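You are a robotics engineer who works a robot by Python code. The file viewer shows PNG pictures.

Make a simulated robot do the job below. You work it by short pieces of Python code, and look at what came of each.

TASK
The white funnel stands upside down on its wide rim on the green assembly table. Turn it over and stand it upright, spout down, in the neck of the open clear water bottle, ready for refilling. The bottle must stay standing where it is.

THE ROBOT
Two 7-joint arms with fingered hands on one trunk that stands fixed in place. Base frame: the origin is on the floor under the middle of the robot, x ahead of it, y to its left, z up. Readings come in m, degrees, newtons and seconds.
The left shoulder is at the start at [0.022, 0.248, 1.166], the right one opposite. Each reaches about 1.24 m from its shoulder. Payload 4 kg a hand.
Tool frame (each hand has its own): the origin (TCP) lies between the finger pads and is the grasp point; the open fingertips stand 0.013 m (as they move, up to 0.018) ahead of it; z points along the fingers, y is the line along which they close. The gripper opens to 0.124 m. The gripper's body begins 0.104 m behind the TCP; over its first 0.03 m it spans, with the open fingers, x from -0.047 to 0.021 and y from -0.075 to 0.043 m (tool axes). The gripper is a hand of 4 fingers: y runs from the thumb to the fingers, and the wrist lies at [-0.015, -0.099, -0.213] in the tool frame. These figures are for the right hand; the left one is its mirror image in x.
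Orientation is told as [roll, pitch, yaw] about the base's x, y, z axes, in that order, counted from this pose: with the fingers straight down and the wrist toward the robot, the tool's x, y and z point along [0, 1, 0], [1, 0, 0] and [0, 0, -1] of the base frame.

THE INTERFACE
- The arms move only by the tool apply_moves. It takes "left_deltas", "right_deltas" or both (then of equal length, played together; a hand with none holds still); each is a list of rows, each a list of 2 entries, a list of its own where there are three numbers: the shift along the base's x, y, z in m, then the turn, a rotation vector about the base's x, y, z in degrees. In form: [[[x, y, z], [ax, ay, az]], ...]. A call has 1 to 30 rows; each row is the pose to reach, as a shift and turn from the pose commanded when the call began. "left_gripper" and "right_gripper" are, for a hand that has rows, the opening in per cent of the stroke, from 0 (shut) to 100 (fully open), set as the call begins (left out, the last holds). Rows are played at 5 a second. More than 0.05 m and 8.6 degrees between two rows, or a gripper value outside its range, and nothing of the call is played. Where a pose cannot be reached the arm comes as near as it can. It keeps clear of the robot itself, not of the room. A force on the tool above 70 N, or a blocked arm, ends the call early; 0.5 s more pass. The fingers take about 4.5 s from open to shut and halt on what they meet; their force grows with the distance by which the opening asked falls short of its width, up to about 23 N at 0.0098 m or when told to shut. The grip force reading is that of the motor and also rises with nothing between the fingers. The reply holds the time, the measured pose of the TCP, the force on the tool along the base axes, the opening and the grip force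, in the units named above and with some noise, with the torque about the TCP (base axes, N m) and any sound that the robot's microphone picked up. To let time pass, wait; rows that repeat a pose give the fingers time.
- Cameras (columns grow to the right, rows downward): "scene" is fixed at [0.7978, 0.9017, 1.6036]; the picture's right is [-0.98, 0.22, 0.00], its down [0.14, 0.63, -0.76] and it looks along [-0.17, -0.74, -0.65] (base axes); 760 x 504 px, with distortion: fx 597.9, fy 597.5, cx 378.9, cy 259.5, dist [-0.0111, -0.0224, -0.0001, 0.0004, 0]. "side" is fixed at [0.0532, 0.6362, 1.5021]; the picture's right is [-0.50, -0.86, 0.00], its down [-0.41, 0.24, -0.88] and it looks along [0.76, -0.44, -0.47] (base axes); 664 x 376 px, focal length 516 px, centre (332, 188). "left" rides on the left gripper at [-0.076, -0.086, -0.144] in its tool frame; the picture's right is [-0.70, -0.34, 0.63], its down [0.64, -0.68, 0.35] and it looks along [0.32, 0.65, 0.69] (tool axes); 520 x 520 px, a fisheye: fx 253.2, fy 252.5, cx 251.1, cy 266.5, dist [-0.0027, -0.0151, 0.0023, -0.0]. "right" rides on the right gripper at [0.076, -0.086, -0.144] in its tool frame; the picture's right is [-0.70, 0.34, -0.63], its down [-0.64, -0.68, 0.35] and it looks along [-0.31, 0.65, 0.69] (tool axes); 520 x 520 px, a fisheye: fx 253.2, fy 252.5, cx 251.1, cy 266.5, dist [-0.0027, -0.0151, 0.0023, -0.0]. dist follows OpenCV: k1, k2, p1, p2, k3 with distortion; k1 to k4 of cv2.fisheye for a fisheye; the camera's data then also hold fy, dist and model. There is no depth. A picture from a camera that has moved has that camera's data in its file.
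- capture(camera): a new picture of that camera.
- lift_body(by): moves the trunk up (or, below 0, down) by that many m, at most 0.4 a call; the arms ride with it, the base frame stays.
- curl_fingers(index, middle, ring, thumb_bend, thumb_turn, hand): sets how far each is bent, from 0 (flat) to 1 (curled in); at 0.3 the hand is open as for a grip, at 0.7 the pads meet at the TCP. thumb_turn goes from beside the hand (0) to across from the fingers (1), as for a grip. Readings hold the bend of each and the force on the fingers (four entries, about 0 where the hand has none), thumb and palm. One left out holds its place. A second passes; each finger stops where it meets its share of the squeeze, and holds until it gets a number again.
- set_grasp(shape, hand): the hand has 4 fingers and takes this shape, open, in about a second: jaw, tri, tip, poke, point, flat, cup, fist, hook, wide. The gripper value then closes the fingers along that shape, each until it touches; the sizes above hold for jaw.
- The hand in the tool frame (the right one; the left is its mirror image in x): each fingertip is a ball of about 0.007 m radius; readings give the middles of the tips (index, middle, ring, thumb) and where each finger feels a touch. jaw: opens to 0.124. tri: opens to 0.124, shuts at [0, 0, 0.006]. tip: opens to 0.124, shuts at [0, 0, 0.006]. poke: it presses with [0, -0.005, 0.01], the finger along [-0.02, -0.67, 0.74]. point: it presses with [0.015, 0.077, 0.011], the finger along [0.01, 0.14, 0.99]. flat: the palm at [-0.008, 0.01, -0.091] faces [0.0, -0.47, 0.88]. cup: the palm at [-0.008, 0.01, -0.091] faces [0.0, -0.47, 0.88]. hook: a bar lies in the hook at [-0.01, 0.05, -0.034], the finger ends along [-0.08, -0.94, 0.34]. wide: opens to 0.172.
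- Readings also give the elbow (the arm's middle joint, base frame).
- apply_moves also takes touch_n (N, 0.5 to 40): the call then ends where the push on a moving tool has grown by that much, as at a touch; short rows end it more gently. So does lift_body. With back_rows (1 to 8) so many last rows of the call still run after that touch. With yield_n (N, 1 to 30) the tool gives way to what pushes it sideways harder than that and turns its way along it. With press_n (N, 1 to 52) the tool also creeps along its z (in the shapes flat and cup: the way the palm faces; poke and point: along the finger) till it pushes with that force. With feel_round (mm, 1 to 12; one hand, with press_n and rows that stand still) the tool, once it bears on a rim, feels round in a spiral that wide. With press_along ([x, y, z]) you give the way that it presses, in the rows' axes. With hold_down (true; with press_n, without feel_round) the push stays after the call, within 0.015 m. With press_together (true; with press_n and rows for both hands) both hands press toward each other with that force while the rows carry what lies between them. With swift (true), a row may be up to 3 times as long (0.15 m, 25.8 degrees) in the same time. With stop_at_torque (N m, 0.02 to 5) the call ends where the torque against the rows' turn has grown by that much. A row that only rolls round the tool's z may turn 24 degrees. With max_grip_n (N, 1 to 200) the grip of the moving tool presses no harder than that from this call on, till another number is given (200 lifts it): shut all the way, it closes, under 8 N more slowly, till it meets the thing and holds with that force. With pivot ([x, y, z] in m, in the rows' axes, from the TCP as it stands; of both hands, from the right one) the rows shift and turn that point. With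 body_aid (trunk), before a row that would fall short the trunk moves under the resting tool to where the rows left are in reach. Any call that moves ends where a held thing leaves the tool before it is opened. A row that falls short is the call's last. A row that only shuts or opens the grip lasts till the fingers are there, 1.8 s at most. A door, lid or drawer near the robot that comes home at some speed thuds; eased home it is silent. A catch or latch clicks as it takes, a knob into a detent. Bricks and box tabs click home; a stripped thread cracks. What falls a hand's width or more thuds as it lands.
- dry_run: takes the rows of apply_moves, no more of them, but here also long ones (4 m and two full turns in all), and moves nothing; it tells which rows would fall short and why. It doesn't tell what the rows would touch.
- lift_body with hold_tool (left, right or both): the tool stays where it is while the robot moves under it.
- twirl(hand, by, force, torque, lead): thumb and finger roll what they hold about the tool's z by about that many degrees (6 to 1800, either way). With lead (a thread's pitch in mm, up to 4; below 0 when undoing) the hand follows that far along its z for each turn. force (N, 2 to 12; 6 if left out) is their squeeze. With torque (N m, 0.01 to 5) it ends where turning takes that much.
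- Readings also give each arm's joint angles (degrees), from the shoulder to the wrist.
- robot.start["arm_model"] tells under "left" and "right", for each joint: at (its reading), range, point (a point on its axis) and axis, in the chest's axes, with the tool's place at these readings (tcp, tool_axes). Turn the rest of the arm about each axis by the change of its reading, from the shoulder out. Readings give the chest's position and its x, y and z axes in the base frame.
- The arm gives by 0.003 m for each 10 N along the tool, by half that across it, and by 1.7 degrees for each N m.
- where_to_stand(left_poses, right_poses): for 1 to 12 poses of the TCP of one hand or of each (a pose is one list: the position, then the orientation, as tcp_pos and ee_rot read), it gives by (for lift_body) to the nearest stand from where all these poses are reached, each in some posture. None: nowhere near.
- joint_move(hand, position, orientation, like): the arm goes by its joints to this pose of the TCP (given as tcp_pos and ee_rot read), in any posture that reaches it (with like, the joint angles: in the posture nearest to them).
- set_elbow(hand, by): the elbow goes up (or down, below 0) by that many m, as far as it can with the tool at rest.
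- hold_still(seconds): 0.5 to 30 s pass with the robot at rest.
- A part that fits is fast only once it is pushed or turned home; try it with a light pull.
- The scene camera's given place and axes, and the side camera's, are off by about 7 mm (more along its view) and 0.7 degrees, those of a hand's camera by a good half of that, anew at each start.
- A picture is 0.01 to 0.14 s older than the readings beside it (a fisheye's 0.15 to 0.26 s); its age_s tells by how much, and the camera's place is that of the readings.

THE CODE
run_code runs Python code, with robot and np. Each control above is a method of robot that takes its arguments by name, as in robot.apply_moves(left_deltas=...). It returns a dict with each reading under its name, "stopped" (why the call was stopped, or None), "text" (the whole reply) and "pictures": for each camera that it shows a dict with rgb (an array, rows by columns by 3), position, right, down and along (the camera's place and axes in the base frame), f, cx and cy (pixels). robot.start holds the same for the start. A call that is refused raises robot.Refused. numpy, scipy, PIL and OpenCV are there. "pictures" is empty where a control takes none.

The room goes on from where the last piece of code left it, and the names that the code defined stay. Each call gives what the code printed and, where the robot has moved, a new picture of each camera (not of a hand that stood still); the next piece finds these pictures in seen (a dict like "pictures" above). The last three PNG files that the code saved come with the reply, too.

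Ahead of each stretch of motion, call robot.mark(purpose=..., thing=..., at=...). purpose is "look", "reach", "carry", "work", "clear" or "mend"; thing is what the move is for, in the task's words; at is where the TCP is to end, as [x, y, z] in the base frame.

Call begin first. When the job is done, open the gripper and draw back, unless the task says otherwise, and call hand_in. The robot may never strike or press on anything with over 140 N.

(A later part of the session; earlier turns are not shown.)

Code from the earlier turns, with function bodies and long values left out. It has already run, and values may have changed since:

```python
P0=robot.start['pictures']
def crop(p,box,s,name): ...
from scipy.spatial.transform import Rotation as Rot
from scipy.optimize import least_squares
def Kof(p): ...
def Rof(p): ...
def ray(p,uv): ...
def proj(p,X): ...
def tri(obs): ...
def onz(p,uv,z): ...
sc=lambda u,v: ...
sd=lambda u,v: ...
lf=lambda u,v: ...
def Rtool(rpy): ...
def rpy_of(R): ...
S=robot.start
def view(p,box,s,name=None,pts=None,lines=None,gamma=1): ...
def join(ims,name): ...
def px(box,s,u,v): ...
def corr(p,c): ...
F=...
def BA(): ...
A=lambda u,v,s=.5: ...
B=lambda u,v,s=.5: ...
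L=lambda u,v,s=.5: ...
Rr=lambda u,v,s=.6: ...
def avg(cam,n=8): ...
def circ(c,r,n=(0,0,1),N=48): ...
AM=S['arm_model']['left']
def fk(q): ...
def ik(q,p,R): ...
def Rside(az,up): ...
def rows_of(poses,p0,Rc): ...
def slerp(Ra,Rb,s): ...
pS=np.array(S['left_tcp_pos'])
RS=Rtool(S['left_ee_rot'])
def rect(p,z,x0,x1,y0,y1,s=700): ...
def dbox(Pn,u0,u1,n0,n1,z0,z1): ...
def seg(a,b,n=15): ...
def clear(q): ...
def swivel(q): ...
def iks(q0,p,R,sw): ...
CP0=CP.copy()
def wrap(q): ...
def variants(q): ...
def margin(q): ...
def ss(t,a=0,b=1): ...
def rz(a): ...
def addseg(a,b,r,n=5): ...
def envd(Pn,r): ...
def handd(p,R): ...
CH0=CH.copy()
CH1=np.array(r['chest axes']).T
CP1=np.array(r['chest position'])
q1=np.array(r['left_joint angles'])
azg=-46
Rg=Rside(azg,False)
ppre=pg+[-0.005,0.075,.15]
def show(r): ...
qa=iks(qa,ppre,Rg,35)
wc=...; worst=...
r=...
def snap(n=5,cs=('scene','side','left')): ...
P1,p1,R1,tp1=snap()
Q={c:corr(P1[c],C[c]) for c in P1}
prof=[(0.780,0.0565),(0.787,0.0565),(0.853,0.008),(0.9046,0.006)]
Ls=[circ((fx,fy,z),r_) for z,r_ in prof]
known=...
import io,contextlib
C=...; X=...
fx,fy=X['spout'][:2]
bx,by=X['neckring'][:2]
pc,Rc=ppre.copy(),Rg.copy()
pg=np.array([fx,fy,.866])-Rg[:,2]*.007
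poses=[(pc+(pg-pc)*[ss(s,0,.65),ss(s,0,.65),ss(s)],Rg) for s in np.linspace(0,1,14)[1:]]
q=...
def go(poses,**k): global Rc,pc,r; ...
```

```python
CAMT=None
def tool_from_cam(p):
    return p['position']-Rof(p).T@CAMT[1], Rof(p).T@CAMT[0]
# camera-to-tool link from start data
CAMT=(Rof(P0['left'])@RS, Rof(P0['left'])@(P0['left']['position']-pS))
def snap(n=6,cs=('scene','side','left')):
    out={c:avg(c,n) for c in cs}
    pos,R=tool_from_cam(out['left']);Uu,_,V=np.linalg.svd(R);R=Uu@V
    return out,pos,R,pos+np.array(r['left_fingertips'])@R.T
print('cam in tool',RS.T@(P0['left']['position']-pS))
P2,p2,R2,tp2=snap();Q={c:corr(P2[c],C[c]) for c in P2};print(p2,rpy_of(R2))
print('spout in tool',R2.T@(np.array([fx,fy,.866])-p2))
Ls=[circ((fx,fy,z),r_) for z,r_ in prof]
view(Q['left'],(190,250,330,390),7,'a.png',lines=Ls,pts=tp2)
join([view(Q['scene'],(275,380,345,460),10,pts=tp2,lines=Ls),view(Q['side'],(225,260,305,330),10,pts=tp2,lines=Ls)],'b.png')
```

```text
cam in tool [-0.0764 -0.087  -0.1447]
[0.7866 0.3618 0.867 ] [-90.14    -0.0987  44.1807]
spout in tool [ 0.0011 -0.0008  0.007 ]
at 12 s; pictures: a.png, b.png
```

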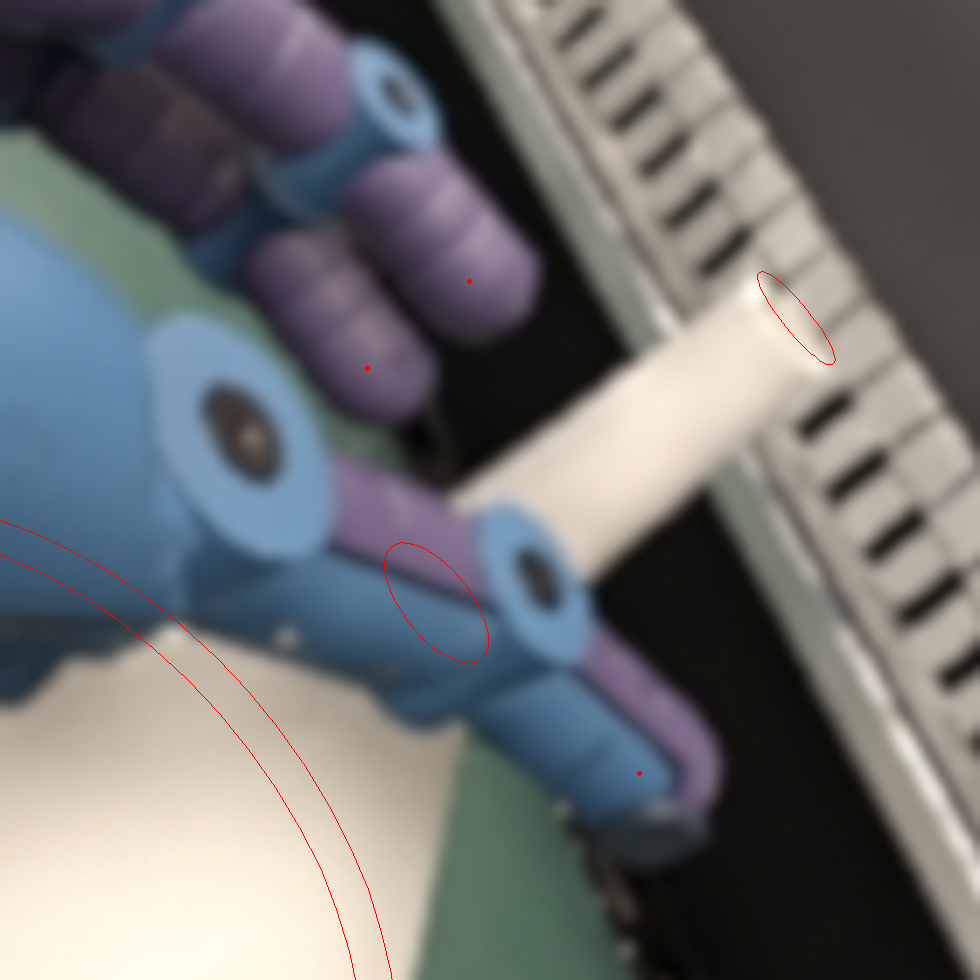

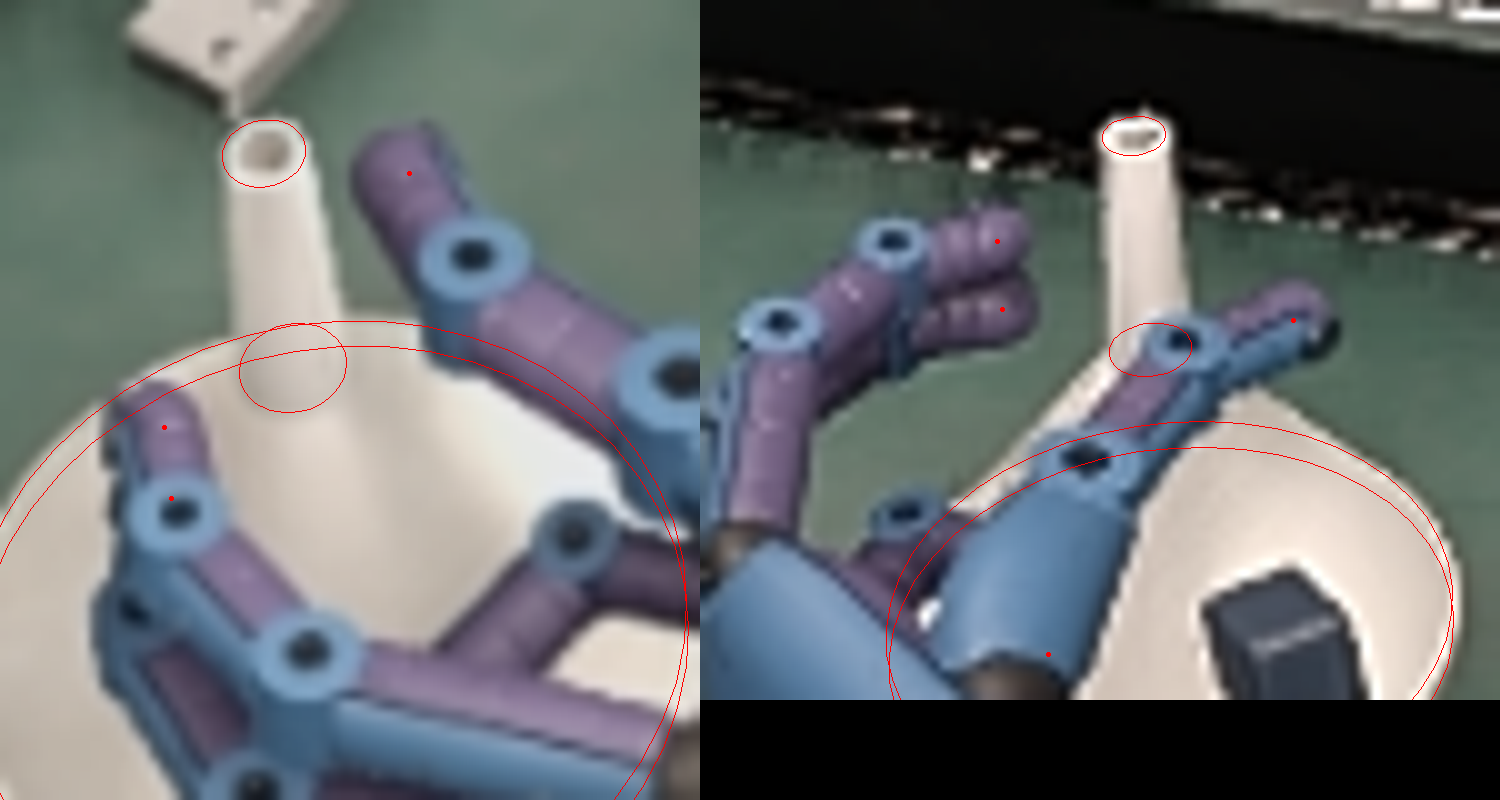

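```python
pg=pc+Rg[:,2]*.002+[0,0,-.0007]
robot.mark(purpose='reach',thing='white funnel',at=pg.tolist())
go([(pg,Rg),(pg,Rg)],left_gripper=0,max_grip_n=9)
```

```text
stopped: None
  t 13.3
  left_tcp_pos [0.7865, 0.3609, 0.8665]
  left_ee_rot [-90.1, 0.0, 44.2]
  left_contact_force [-0.5, 0.0, 0.0]
  left_wrist_torque [0.01, 0.02, -0.02]
  left_gripper_width 0.0216
  left_grasp_force 0.0
  left_shape tri
  left_bend [0.63, 0.64, 0.95, 0.63, 1.0]
  left_finger forces [0.1, 0.0, 0.0, 0.0, 0.2, 0.0]
  left_fingertips [[-0.0084, 0.0178, 0.0053], [0.009, 0.0163, 0.0048], [0.0233, -0.0101, -0.0673], [0.0001, -0.0207, 0.0072]]
  left_joint angles [72.6, 55.5, -122.0, 92.3, 121.1, 56.2, 58.4]
  left_elbow [0.3103, 0.6589, 1.2027]
  left joints allow a turn about the tool's z of [360.0, -190.0]
  trunk travel left (down, up) [-0.474, 0.003]
  chest position [-0.0224, 0.0042, 1.3177]
cmd [0.7875 0.3598 0.8653] [-90.   0.  44.] clear 0.080 swivel 30
at 13 s; pictures: scene, left, side
```

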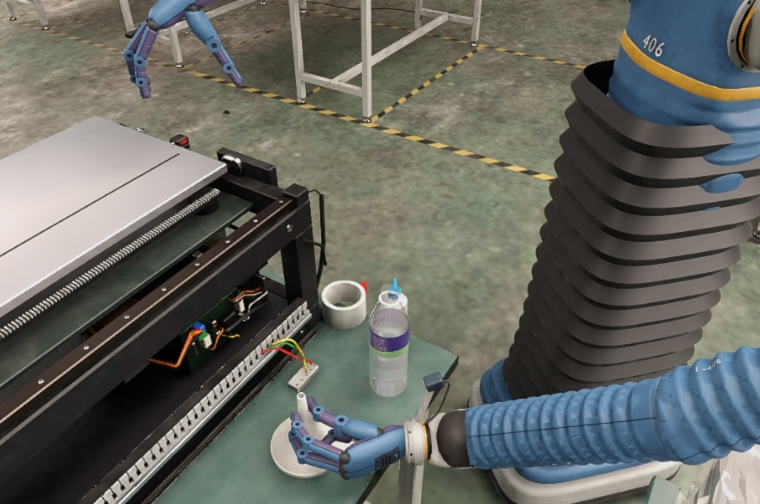

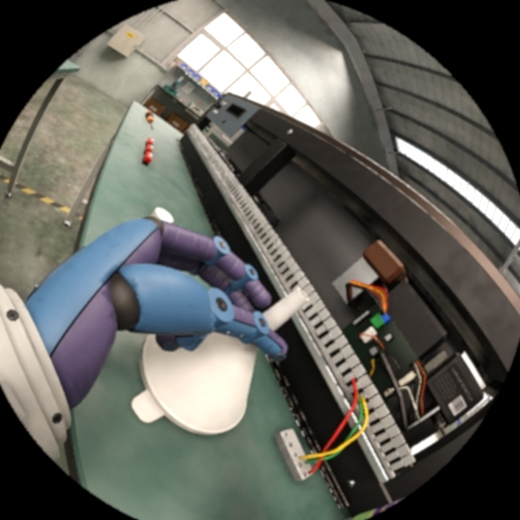

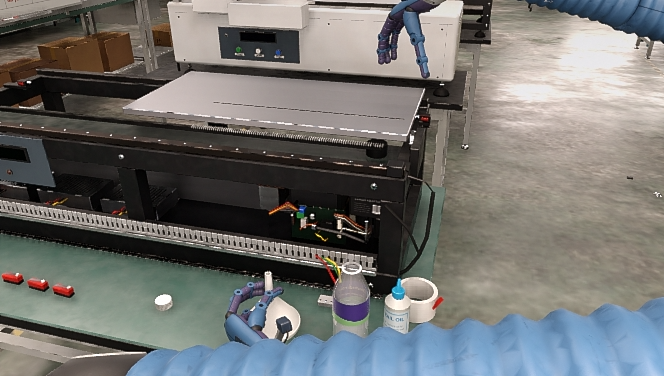

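```python
r=robot.hold_still(seconds=0.6);show(r)
P3,p3,R3,tp3=snap();Q={c:corr(P3[c],C[c]) for c in P3};print(p3,rpy_of(R3))
print('spout in tool',R3.T@(np.array([fx,fy,.866])-p3))
view(Q['left'],(120,250,330,450),5,'a.png',lines=Ls,pts=tp3)
join([view(Q['scene'],(265,380,365,485),8,pts=tp3,lines=Ls),view(Q['side'],(225,260,305,340),8,pts=tp3,lines=Ls)],'b.png')
```

```text
stopped: None
  t 14.0
  left_tcp_pos [0.7865, 0.3609, 0.8665]
  left_ee_rot [-90.1, 0.0, 44.2]
  left_contact_force [0.2, -0.4, 0.5]
  left_mean force [0.13, 0.42, 0.17]
  left_wrist_torque [0.03, -0.02, 0.03]
  left_gripper_width 0.016
  left_grasp_force 9.2
  left_shape tri
  left_bend [0.66, 0.65, 0.97, 0.65, 1.0]
  left_finger forces [2.9, 3.4, 0.0, 0.0, 6.4, 0.0]
  left_fingertips [[-0.0085, 0.0141, 0.0053], [0.01, 0.0152, 0.0052], [0.0236, -0.0106, -0.0698], [0.0, -0.0156, 0.0071]]
  left_touch [[-0.0085, 0.0089, 0.0066], [0.0091, 0.009, 0.0049], None, [-0.0005, -0.0077, 0.0019]]
  left_joint angles [72.6, 55.5, -122.0, 92.4, 121.1, 56.2, 58.4]
  left_elbow [0.3103, 0.6589, 1.2027]
  trunk travel left (down, up) [-0.474, 0.003]
  chest position [-0.0224, 0.0042, 1.3177]
[0.7885 0.3607 0.8668] [-90.0055  -0.0476  44.1977]
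spout in tool [ 0.0008 -0.0014  0.0049]
at 14 s; pictures: scene, left, side, a.png, b.png
```

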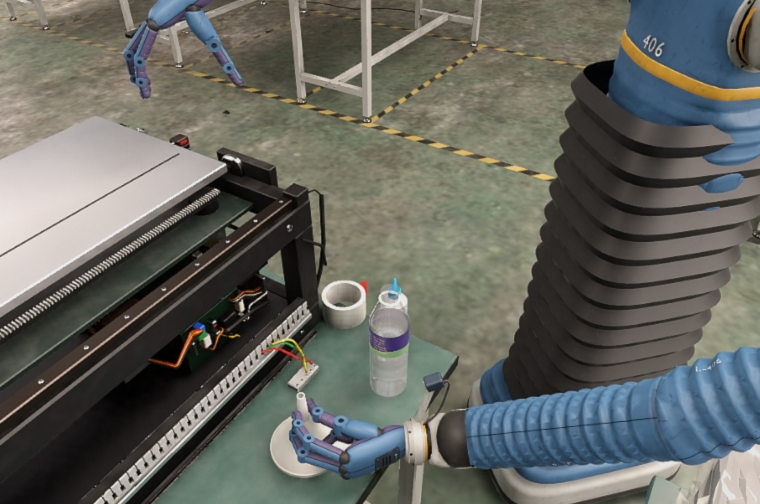

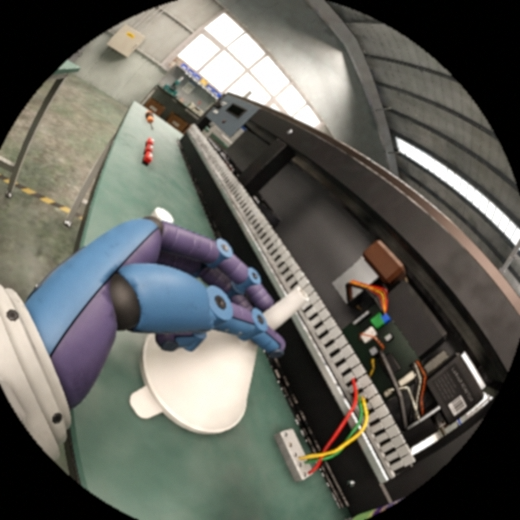

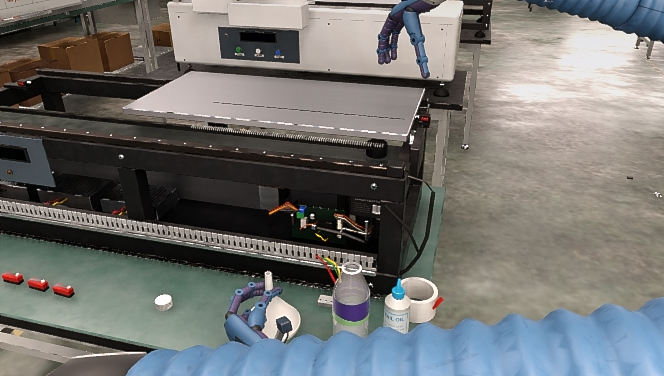

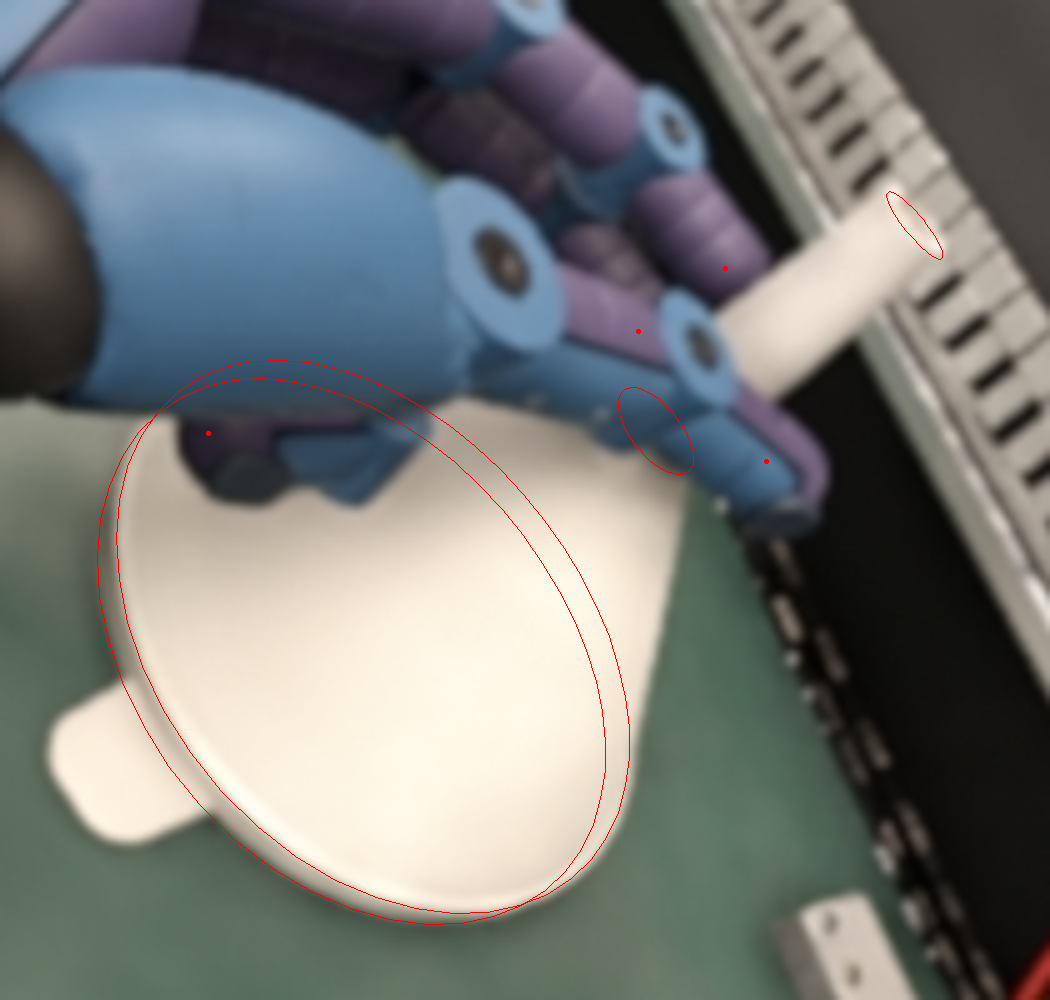

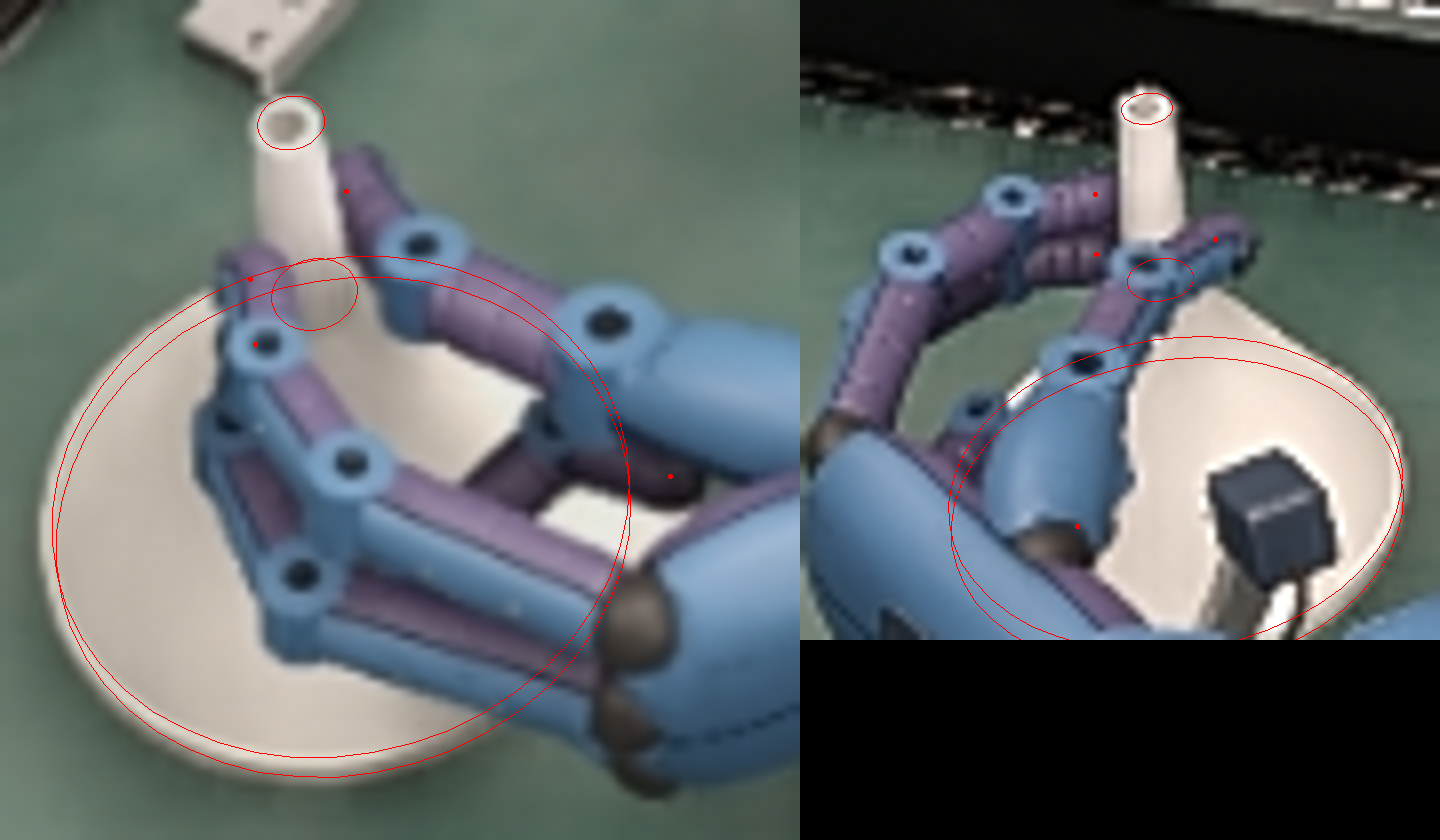

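```python
# right arm: does the solver drift in its null space?
AML=AM;AM=S['arm_model']['right'];CP=CP0.copy();CH=CH0.copy();q=np.array(AM['at']);tt,Rtt,_,_=fk(q)
for s in np.linspace(0,1,16):
    CP=CP0+(CP1-CP0)*s;CH=CH0+(CH1-CH0)*s;q=ik(q,tt,Rtt)
print('right minnorm',q.round(1),swivel(q),r['right_joint angles'],swivel(r['right_joint angles']))
AM=AML;CP=np.array(r['chest position']);CH=np.array(r['chest axes']).T
FT=(np.vstack(Ls+[[[.714,.379,.781]]])-p3)@R3
def fund(p,R): return envd(p+FT@R.T,0)
qg=np.array(r['left_joint angles']);off=p3-fk(qg)[0];print('fk offset',off)
pl=pc+[-.01,.02,.13];q=qg
for s in np.linspace(0,1,6):q=ik(q,pc+(pl-pc)*s-off,Rg)
ql=q;print(ql.round(),clear(ql))
for azp in(0,15):
  for sw in(15,30):
    Rp=Rside(azp,True);pe=np.array([bx,by,1.085])
    qe=iks([80,70,-110,130,130,45,-140.],pe,Rp,sw);print(azp,sw,qe.round(),fk(qe)[2][3])
    for s in np.linspace(0,1,9):
        q=ql+(qe-ql)*s;t,R,pts,_=fk(q);print('  ',t,'%.3f'%clear(q),handd(t,R),fund(t,R))
```

```text
right minnorm [  90.5   21.7  -75.5   80.5 -123.2   83.9 -123.7] -168.73423422558824 [90.6, 21.6, -75.7, 80.5, -123.2, 83.9, -123.7] -168.8843560372842
fk offset [ 0.0046  0.0026 -0.0072]
[  83.   65. -121.  105.  127.   48.   51.] 0.11910478354788928
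0 15 [  86.   73. -117.  131.  119.   33. -136.] [0.1895 0.7375 1.2919]
   [0.7728 0.3772 1.0025] 0.119 [0.074 0.157 0.148 0.164] [0.084 0.171 0.087 0.136]
   [0.7531 0.3488 0.9934] 0.123 [0.033 0.12  0.133 0.175] [0.076 0.166 0.095 0.11 ]
   [0.7336 0.3283 0.9862] 0.128 [0.011 0.102 0.122 0.156] [0.074 0.15  0.108 0.102]
   [0.7155 0.3147 0.9835] 0.133 [0.006 0.101 0.113 0.141] [0.047 0.118 0.124 0.113]
   [0.6995 0.3061 0.9877] 0.138 [0.015 0.107 0.109 0.141] [0.027 0.097 0.142 0.146]
   [0.6854 0.2995 1.0002] 0.143 [0.027 0.11  0.108 0.157] [0.012 0.088 0.139 0.193]
   [0.672  0.2921 1.0213] 0.149 [0.033 0.115 0.109 0.186] [0.002 0.088 0.133 0.208]
   [0.6573 0.2814 1.0503] 0.156 [0.049 0.111 0.112 0.195] [0.014 0.097 0.13  0.232]
   [0.6389 0.2655 1.085 ] 0.164 [0.078 0.113 0.117 0.218] [0.049 0.117 0.141 0.267]
0 30 [ 113.   64. -149.  131.  116.   45. -126.] [0.2476 0.7084 1.3859]
   [0.7728 0.3772 1.0025] 0.119 [0.074 0.157 0.148 0.164] [0.084 0.171 0.087 0.136]
   [0.7549 0.3437 0.998 ] 0.133 [0.034 0.118 0.128 0.176] [0.076 0.164 0.09  0.115]
   [0.7366 0.3199 0.9938] 0.146 [0.009 0.098 0.113 0.162] [0.075 0.15  0.101 0.11 ]
   [0.7194 0.3047 0.9929] 0.158 [0.003 0.096 0.104 0.149] [0.049 0.117 0.117 0.124]
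   [0.7037 0.2958 0.9975] 0.169 [0.009 0.102 0.099 0.149] [0.03  0.096 0.13  0.157]
   [0.6892 0.2902 1.0093] 0.180 [0.02  0.106 0.099 0.165] [0.016 0.088 0.129 0.204]
   [0.6747 0.2849 1.0286] 0.189 [0.029 0.116 0.103 0.187] [0.004 0.089 0.126 0.215]
   [0.6586 0.2772 1.0544] 0.198 [0.049 0.114 0.109 0.196] [0.018 0.098 0.128 0.236]
   [0.6389 0.2655 1.085 ] 0.206 [0.078 0.113 0.117 0.218] [0.049 0.117 0.141 0.267]
15 15 [  87.   67. -119.  134.  138.   53. -153.] [0.2404 0.7158 1.2896]
   [0.7728 0.3772 1.0025] 0.119 [0.074 0.157 0.148 0.164] [0.084 0.171 0.087 0.136]
   [0.756  0.346  0.9945] 0.127 [0.035 0.12  0.132 0.173] [0.077 0.166 0.091 0.111]
   [0.7392 0.3232 0.988 ] 0.134 [0.013 0.1   0.118 0.157] [0.08  0.152 0.104 0.104]
   [0.723  0.308  0.9858] 0.141 [0.004 0.096 0.107 0.142] [0.056 0.121 0.122 0.116]
   [0.7073 0.2987 0.9901] 0.148 [0.005 0.086 0.1   0.142] [0.037 0.1   0.129 0.149]
   [0.6919 0.2926 1.0025] 0.155 [0.011 0.087 0.097 0.159] [0.024 0.089 0.139 0.196]
   [0.676  0.2868 1.0232] 0.163 [0.02  0.1   0.098 0.177] [0.01  0.088 0.14  0.21 ]
   [0.6588 0.2785 1.0514] 0.171 [0.043 0.109 0.101 0.187] [0.015 0.097 0.137 0.233]
   [0.6389 0.2655 1.085 ] 0.179 [0.078 0.113 0.107 0.212] [0.049 0.117 0.142 0.267]
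15 30 [ 108.   58. -145.  134.  137.   63. -141.] [0.2979 0.6792 1.3836]
   [0.7728 0.3772 1.0025] 0.119 [0.074 0.157 0.148 0.164] [0.084 0.171 0.087 0.136]
   [0.7576 0.3392 0.9983] 0.136 [0.035 0.117 0.125 0.174] [0.074 0.162 0.085 0.115]
   [0.7419 0.3116 0.9945] 0.151 [0.011 0.093 0.108 0.163] [0.074 0.15  0.094 0.11 ]
   [0.7262 0.2935 0.9938] 0.166 [-0.002  0.086  0.095  0.15 ] [0.059 0.119 0.111 0.124]
   [0.7106 0.2831 0.9985] 0.181 [-0.005  0.081  0.088  0.15 ] [0.044 0.097 0.117 0.157]
   [0.6949 0.2781 1.0101] 0.194 [-0.002  0.081  0.086  0.165] [0.03  0.085 0.127 0.203]
   [0.6783 0.2753 1.0291] 0.207 [0.013 0.094 0.089 0.18 ] [0.015 0.085 0.13  0.216]
   [0.6599 0.2719 1.0547] 0.220 [0.042 0.111 0.096 0.188] [0.018 0.096 0.133 0.236]
   [0.6389 0.2655 1.085 ] 0.233 [0.078 0.113 0.107 0.212] [0.049 0.117 0.142 0.267]
at 14 s; pictures: none, as the robot has not moved
```

```python
def trap(n,i0,i1,ramp):
    v=np.array([min(1,max(0,(i-i0)/ramp),max(0,(i1+1-i)/ramp)) for i in range(1,n+1)]);return np.cumsum(v)/v.sum()
tipT=R3.T@(np.array([fx,fy,.905])-p3);tipT[1]=0;print(tipT)
plans={}
for azp in(-8,0,10):
    a=np.radians((azg+azp)/2);ax=np.array([np.cos(a),np.sin(a),0]);Rp=Rside(azp,True)
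    pe=np.array([bx,by,.998+.028])-Rp@tipT
    ro=trap(30,3,29,4);poses=[]
    for i in range(30):
        s=(i+1)/30
        R=Rot.from_rotvec(ax*np.pi*ro[i]).as_matrix()@Rc
        p=pc+(pe-pc)*[ss(s,.3,.97),ss(s,.42,.97),0];p[2]=pc[2]+(1.10-pc[2])*ss(s,0,.66)+(pe[2]-1.10)*ss(s,.7,1)
        poses.append((p,R))
    plans[azp]=poses;q=qg;print(azp,np.diff(ro).max()*180,abs(R-Rp).max());mh=9*np.ones(4);mf=mh.copy()
    for i,(p,R) in enumerate(poses+[(pe-[0,0,.07],Rp)]):
        q=ik(q,p-off,R)
        if i%3==2 or i==30:print('  ',i,p,q.round(),'%.3f %.0f'%(clear(q),swivel(q)),handd(p,R),fund(p,R))
    print(robot.dry_run(left_deltas=rows_of(poses,pc,Rc))['text'])
```

```text
[-0.0382  0.      0.0049]
-8 7.826086956521754 3.3306690738754696e-16
   2 [0.7875 0.3598 0.8798] [  74.   56. -122.   94.  122.   55.   58.] 0.085 30 [0.063 0.145 0.1   0.043] [0.086 0.169 0.056 0.013]
   5 [0.7875 0.3598 0.9169] [  77.   58. -123.   97.  121.   57.   46.] 0.099 29 [0.064 0.146 0.104 0.076] [0.101 0.185 0.061 0.04 ]
   8 [0.7875 0.3598 0.9667] [  83.   60. -125.  100.  116.   59.   27.] 0.119 28 [0.065 0.146 0.12  0.124] [0.126 0.206 0.072 0.082]
   11 [0.7782 0.3598 1.0194] [  89.   64. -127.  104.  109.   58.    8.] 0.139 27 [0.065 0.146 0.12  0.171] [0.126 0.205 0.111 0.144]
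   14 [0.7546 0.3544 1.0653] [  95.   68. -130.  109.  102.   55.  -12.] 0.156 25 [0.078 0.152 0.129 0.208] [0.116 0.2   0.129 0.215]
   17 [0.7227 0.3363 1.0945] [ 100.   71. -131.  115.   96.   49.  -33.] 0.170 23 [0.09  0.155 0.138 0.237] [0.101 0.186 0.139 0.279]
   20 [0.6887 0.3117 1.1   ] [ 103.   73. -133.  121.   93.   44.  -55.] 0.174 22 [0.085 0.155 0.135 0.227] [0.078 0.16  0.15  0.289]
   23 [0.6586 0.2875 1.0907] [ 104.   73. -135.  125.   93.   38.  -81.] 0.174 22 [0.076 0.157 0.127 0.214] [0.055 0.132 0.152 0.273]
   26 [0.6387 0.2704 1.0735] [ 104.   72. -137.  128.   97.   34. -107.] 0.171 23 [0.068 0.111 0.127 0.206] [0.037 0.107 0.141 0.255]
   29 [0.634  0.2662 1.0642] [ 103.   71. -138.  129.   99.   34. -115.] 0.169 24 [0.064 0.092 0.128 0.202] [0.028 0.098 0.135 0.246]
   30 [0.634  0.2662 0.9942] [  96.   67. -139.  124.   95.   41. -114.] 0.133 29 [0.033 0.023 0.128 0.141] [0.    0.059 0.125 0.176]
every row is in reach
left fingertips at the last pose, as now bent (base frame): [[0.637, 0.252, 1.055], [0.637, 0.251, 1.073], [0.566, 0.286, 1.088], [0.643, 0.281, 1.064]]
0 7.826086956521754 1.1272933223801346e-16
   2 [0.7875 0.3598 0.8798] [  74.   56. -122.   94.  122.   55.   58.] 0.085 30 [0.063 0.145 0.1   0.043] [0.086 0.169 0.056 0.013]
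   5 [0.7875 0.3598 0.9169] [  78.   58. -123.   97.  122.   56.   46.] 0.100 29 [0.064 0.146 0.104 0.078] [0.1   0.185 0.063 0.04 ]
   8 [0.7875 0.3598 0.9667] [  84.   61. -126.  101.  118.   57.   24.] 0.124 28 [0.062 0.145 0.119 0.131] [0.127 0.206 0.076 0.081]
   11 [0.7782 0.3598 1.0194] [  91.   64. -128.  106.  114.   55.    3.] 0.148 27 [0.064 0.145 0.117 0.172] [0.127 0.205 0.117 0.143]
   14 [0.7546 0.3544 1.0653] [  97.   68. -131.  112.  110.   52.  -19.] 0.167 24 [0.077 0.151 0.125 0.209] [0.117 0.201 0.135 0.214]
   17 [0.7227 0.3361 1.0945] [ 103.   71. -133.  118.  108.   48.  -43.] 0.183 22 [0.089 0.151 0.133 0.24 ] [0.101 0.186 0.146 0.279]
   20 [0.6886 0.3114 1.1   ] [ 106.   72. -136.  124.  108.   45.  -68.] 0.188 22 [0.083 0.148 0.128 0.233] [0.078 0.16  0.155 0.289]
   23 [0.6586 0.287  1.0907] [ 108.   70. -140.  129.  110.   43.  -96.] 0.190 23 [0.076 0.15  0.12  0.217] [0.055 0.132 0.155 0.273]
   26 [0.6386 0.2697 1.0735] [ 109.   67. -144.  131.  115.   44. -121.] 0.191 27 [0.068 0.11  0.12  0.205] [0.037 0.107 0.141 0.255]
   29 [0.6339 0.2655 1.0642] [ 108.   66. -146.  131.  116.   45. -128.] 0.190 28 [0.064 0.092 0.12  0.2  ] [0.028 0.098 0.135 0.246]
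   30 [0.6339 0.2655 0.9942] [ 100.   62. -146.  126.  110.   51. -125.] 0.154 33 [0.033 0.022 0.12  0.138] [0.    0.059 0.126 0.176]
every row is in reach
left fingertips at the last pose, as now bent (base frame): [[0.639, 0.251, 1.055], [0.639, 0.25, 1.073], [0.564, 0.275, 1.088], [0.641, 0.281, 1.064]]
10 7.826086956521754 5.388247686931772e-16
   2 [0.7875 0.3598 0.8798] [  74.   56. -122.   94.  122.   55.   58.] 0.085 30 [0.063 0.145 0.1   0.043] [0.086 0.169 0.056 0.013]
   5 [0.7875 0.3598 0.9169] [  78.   59. -123.   98.  123.   55.   45.] 0.102 29 [0.064 0.146 0.104 0.081] [0.099 0.184 0.064 0.04 ]
   8 [0.7875 0.3598 0.9667] [  85.   61. -126.  102.  122.   55.   21.] 0.130 28 [0.06  0.145 0.118 0.139] [0.128 0.207 0.08  0.081]
   11 [0.7782 0.3598 1.0194] [  93.   65. -129.  108.  122.   53.   -3.] 0.159 26 [0.063 0.145 0.115 0.175] [0.129 0.206 0.122 0.143]
   14 [0.7546 0.3543 1.0653] [ 101.   68. -132.  115.  122.   50.  -28.] 0.184 24 [0.077 0.149 0.121 0.212] [0.118 0.202 0.136 0.214]
   17 [0.7227 0.3359 1.0945] [ 107.   69. -136.  122.  123.   49.  -54.] 0.204 23 [0.088 0.147 0.127 0.243] [0.102 0.186 0.147 0.278]
   20 [0.6887 0.3109 1.1   ] [ 111.   68. -141.  128.  125.   50.  -81.] 0.214 24 [0.082 0.14  0.121 0.242] [0.078 0.16  0.157 0.289]
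   23 [0.6586 0.2863 1.0907] [ 113.   64. -147.  132.  127.   54. -107.] 0.221 28 [0.075 0.139 0.112 0.22 ] [0.055 0.132 0.159 0.273]
   26 [0.6387 0.2689 1.0735] [ 113.   58. -152.  134.  129.   60. -128.] 0.229 34 [0.068 0.11  0.112 0.203] [0.037 0.107 0.142 0.255]
   29 [0.634  0.2647 1.0642] [ 112.   56. -153.  134.  130.   62. -134.] 0.228 36 [0.064 0.092 0.113 0.196] [0.028 0.098 0.135 0.246]
   30 [0.634  0.2647 0.9942] [ 103.   53. -152.  129.  125.   67. -132.] 0.193 39 [0.033 0.022 0.113 0.133] [0.    0.059 0.126 0.176]
every row is in reach
left fingertips at the last pose, as now bent (base frame): [[0.641, 0.252, 1.055], [0.642, 0.251, 1.073], [0.563, 0.262, 1.088], [0.638, 0.282, 1.064]]
at 14 s; pictures: scene, side
```

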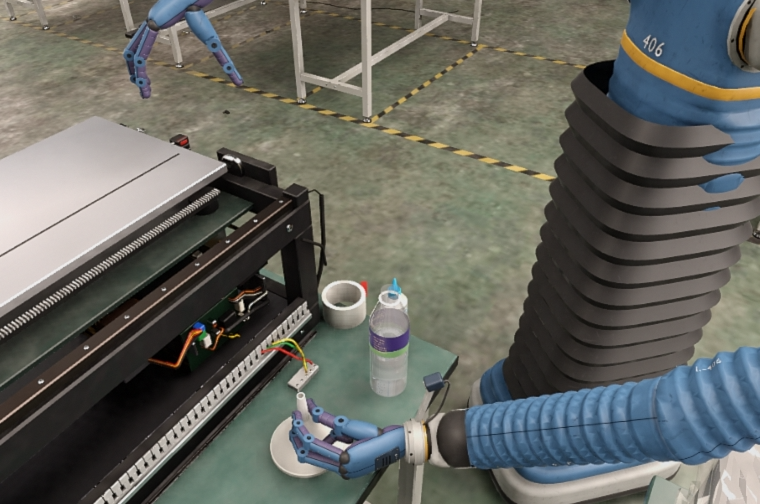

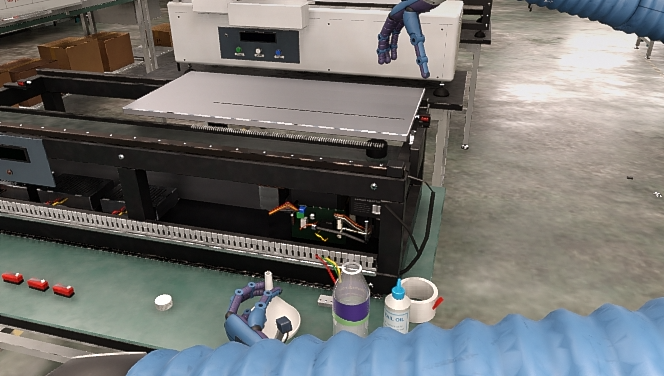

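```python
def ik3(q0,p,R,j3):
    def f(q):
        t,Rt,_,_=fk(q);return np.r_[(t-p)*3,Rot.from_matrix(R@Rt.T).as_rotvec(),np.radians(q[2]-j3)]
    return least_squares(f,q0).x
azp=10;poses=plans[azp];q=qg;cl=[]
for p,R in poses+[(poses[-1][0]-[0,0,.07],poses[-1][1])]:
    q=ik3(q,p-off,R,-121);cl.append(clear(q))
print(np.round(cl,3),q.round())
if min(cl)>.074 and min(cl[6:])>.09:
    robot.mark(purpose='carry',thing='white funnel',at=poses[-1][0].tolist())
    go(poses)
```

```text
[0.08  0.081 0.083 0.087 0.092 0.097 0.104 0.112 0.12  0.129 0.138 0.146 0.154 0.162 0.169 0.176 0.182 0.186 0.189 0.189 0.189 0.188 0.186 0.184 0.181 0.177
 0.173 0.17  0.168 0.167 0.123] [  79.   66. -121.  129.  123.   51. -144.]
stopped: None
  t 20.4
  left_tcp_pos [0.6344, 0.2644, 1.0643]
  left_ee_rot [89.7, 0.1, -80.0]
  left_contact_force [0.2, 0.4, -0.4]
  left_wrist_torque [0.0, 0.03, 0.02]
  left_gripper_width 0.0142
  left_grasp_force 9.5
  left_shape tri
  left_bend [0.65, 0.66, 1.0, 0.65, 1.0]
  left_finger forces [3.0, 4.7, 0.0, 0.1, 8.3, 0.1]
  left_fingertips [[-0.0085, 0.0141, 0.0053], [0.0071, 0.014, 0.0045], [0.0242, -0.0061, -0.0785], [0.0002, -0.016, 0.0072]]
  left_touch [[-0.0087, 0.0097, 0.0068], [0.0085, 0.0091, 0.0056], None, [-0.0013, -0.0084, 0.0028]]
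  left_joint angles [90.8, 67.8, -125.9, 133.6, 131.2, 49.6, -146.7]
  left_elbow [0.2338, 0.7206, 1.2997]
  left joints allow a turn about the tool's z of [20.0, -260.0]
  trunk travel left (down, up) [-0.474, 0.003]
  chest position [-0.0233, 0.0036, 1.3176]
cmd [0.634  0.2647 1.0642] [ 90.  -0. -80.] clear 0.173 swivel 19
at 20 s; pictures: scene, left, side
```

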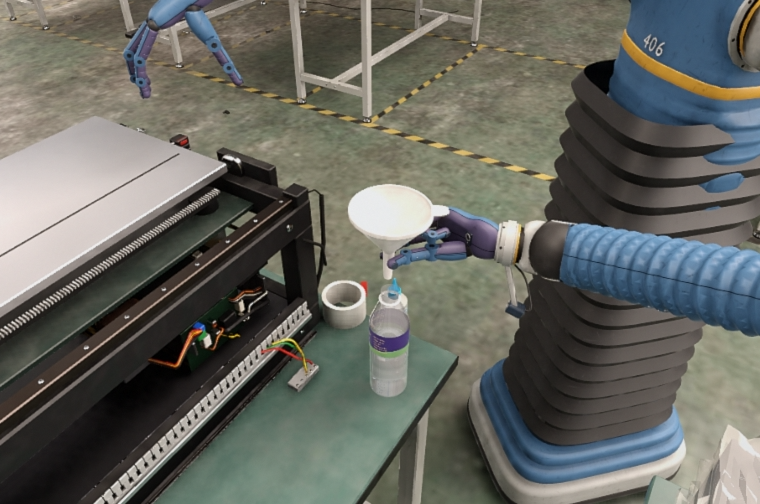

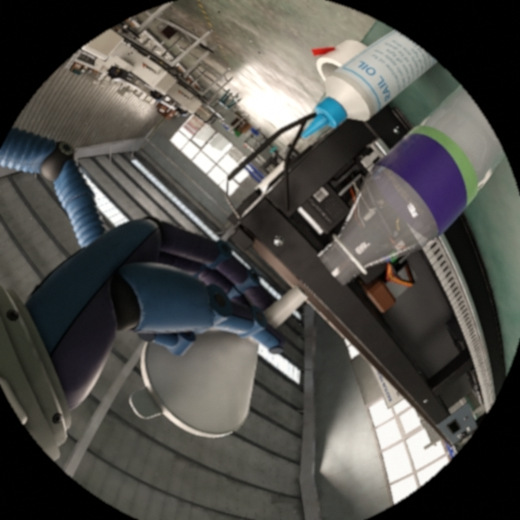

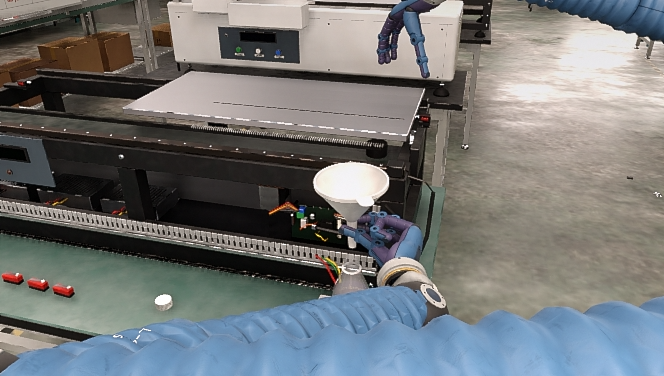

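```python
P4,p4,R4,tp4=snap(8);Q={c:corr(P4[c],C[c]) for c in P4};print(p4,rpy_of(R4))
def fun(tip,ax):
    ax=np.array(ax,float)/np.linalg.norm(ax);return [circ(tip+ax*(.9046-z),r_,ax) for z,r_ in prof]
Lb=[circ((bx,by,z),r_) for z,r_ in[(0.9814,0.0165),(0.998,0.0135),(0.93,.032),(.78,.032)]]
tip=p4+R4@tipT;print(tip)
Lf=fun(tip,R4[:,0])
view(Q['left'],(255,200,395,340),7,'a.png',lines=Lf+Lb,gamma=.7)
join([view(Q['scene'],(340,175,455,320),6,pts=tp4,lines=Lf+Lb),view(Q['side'],(300,150,410,295),6,pts=tp4,lines=Lf+Lb)],'b.png')
view(Q['left'],(120,150,440,450),3.5,'c.png',lines=Lf[:2],gamma=.7)
```

```text
[0.6344 0.2636 1.0647] [ 89.6179   0.1931 -79.9717]
[0.639  0.2646 1.0265]
at 20 s; pictures: a.png, b.png, c.png
```

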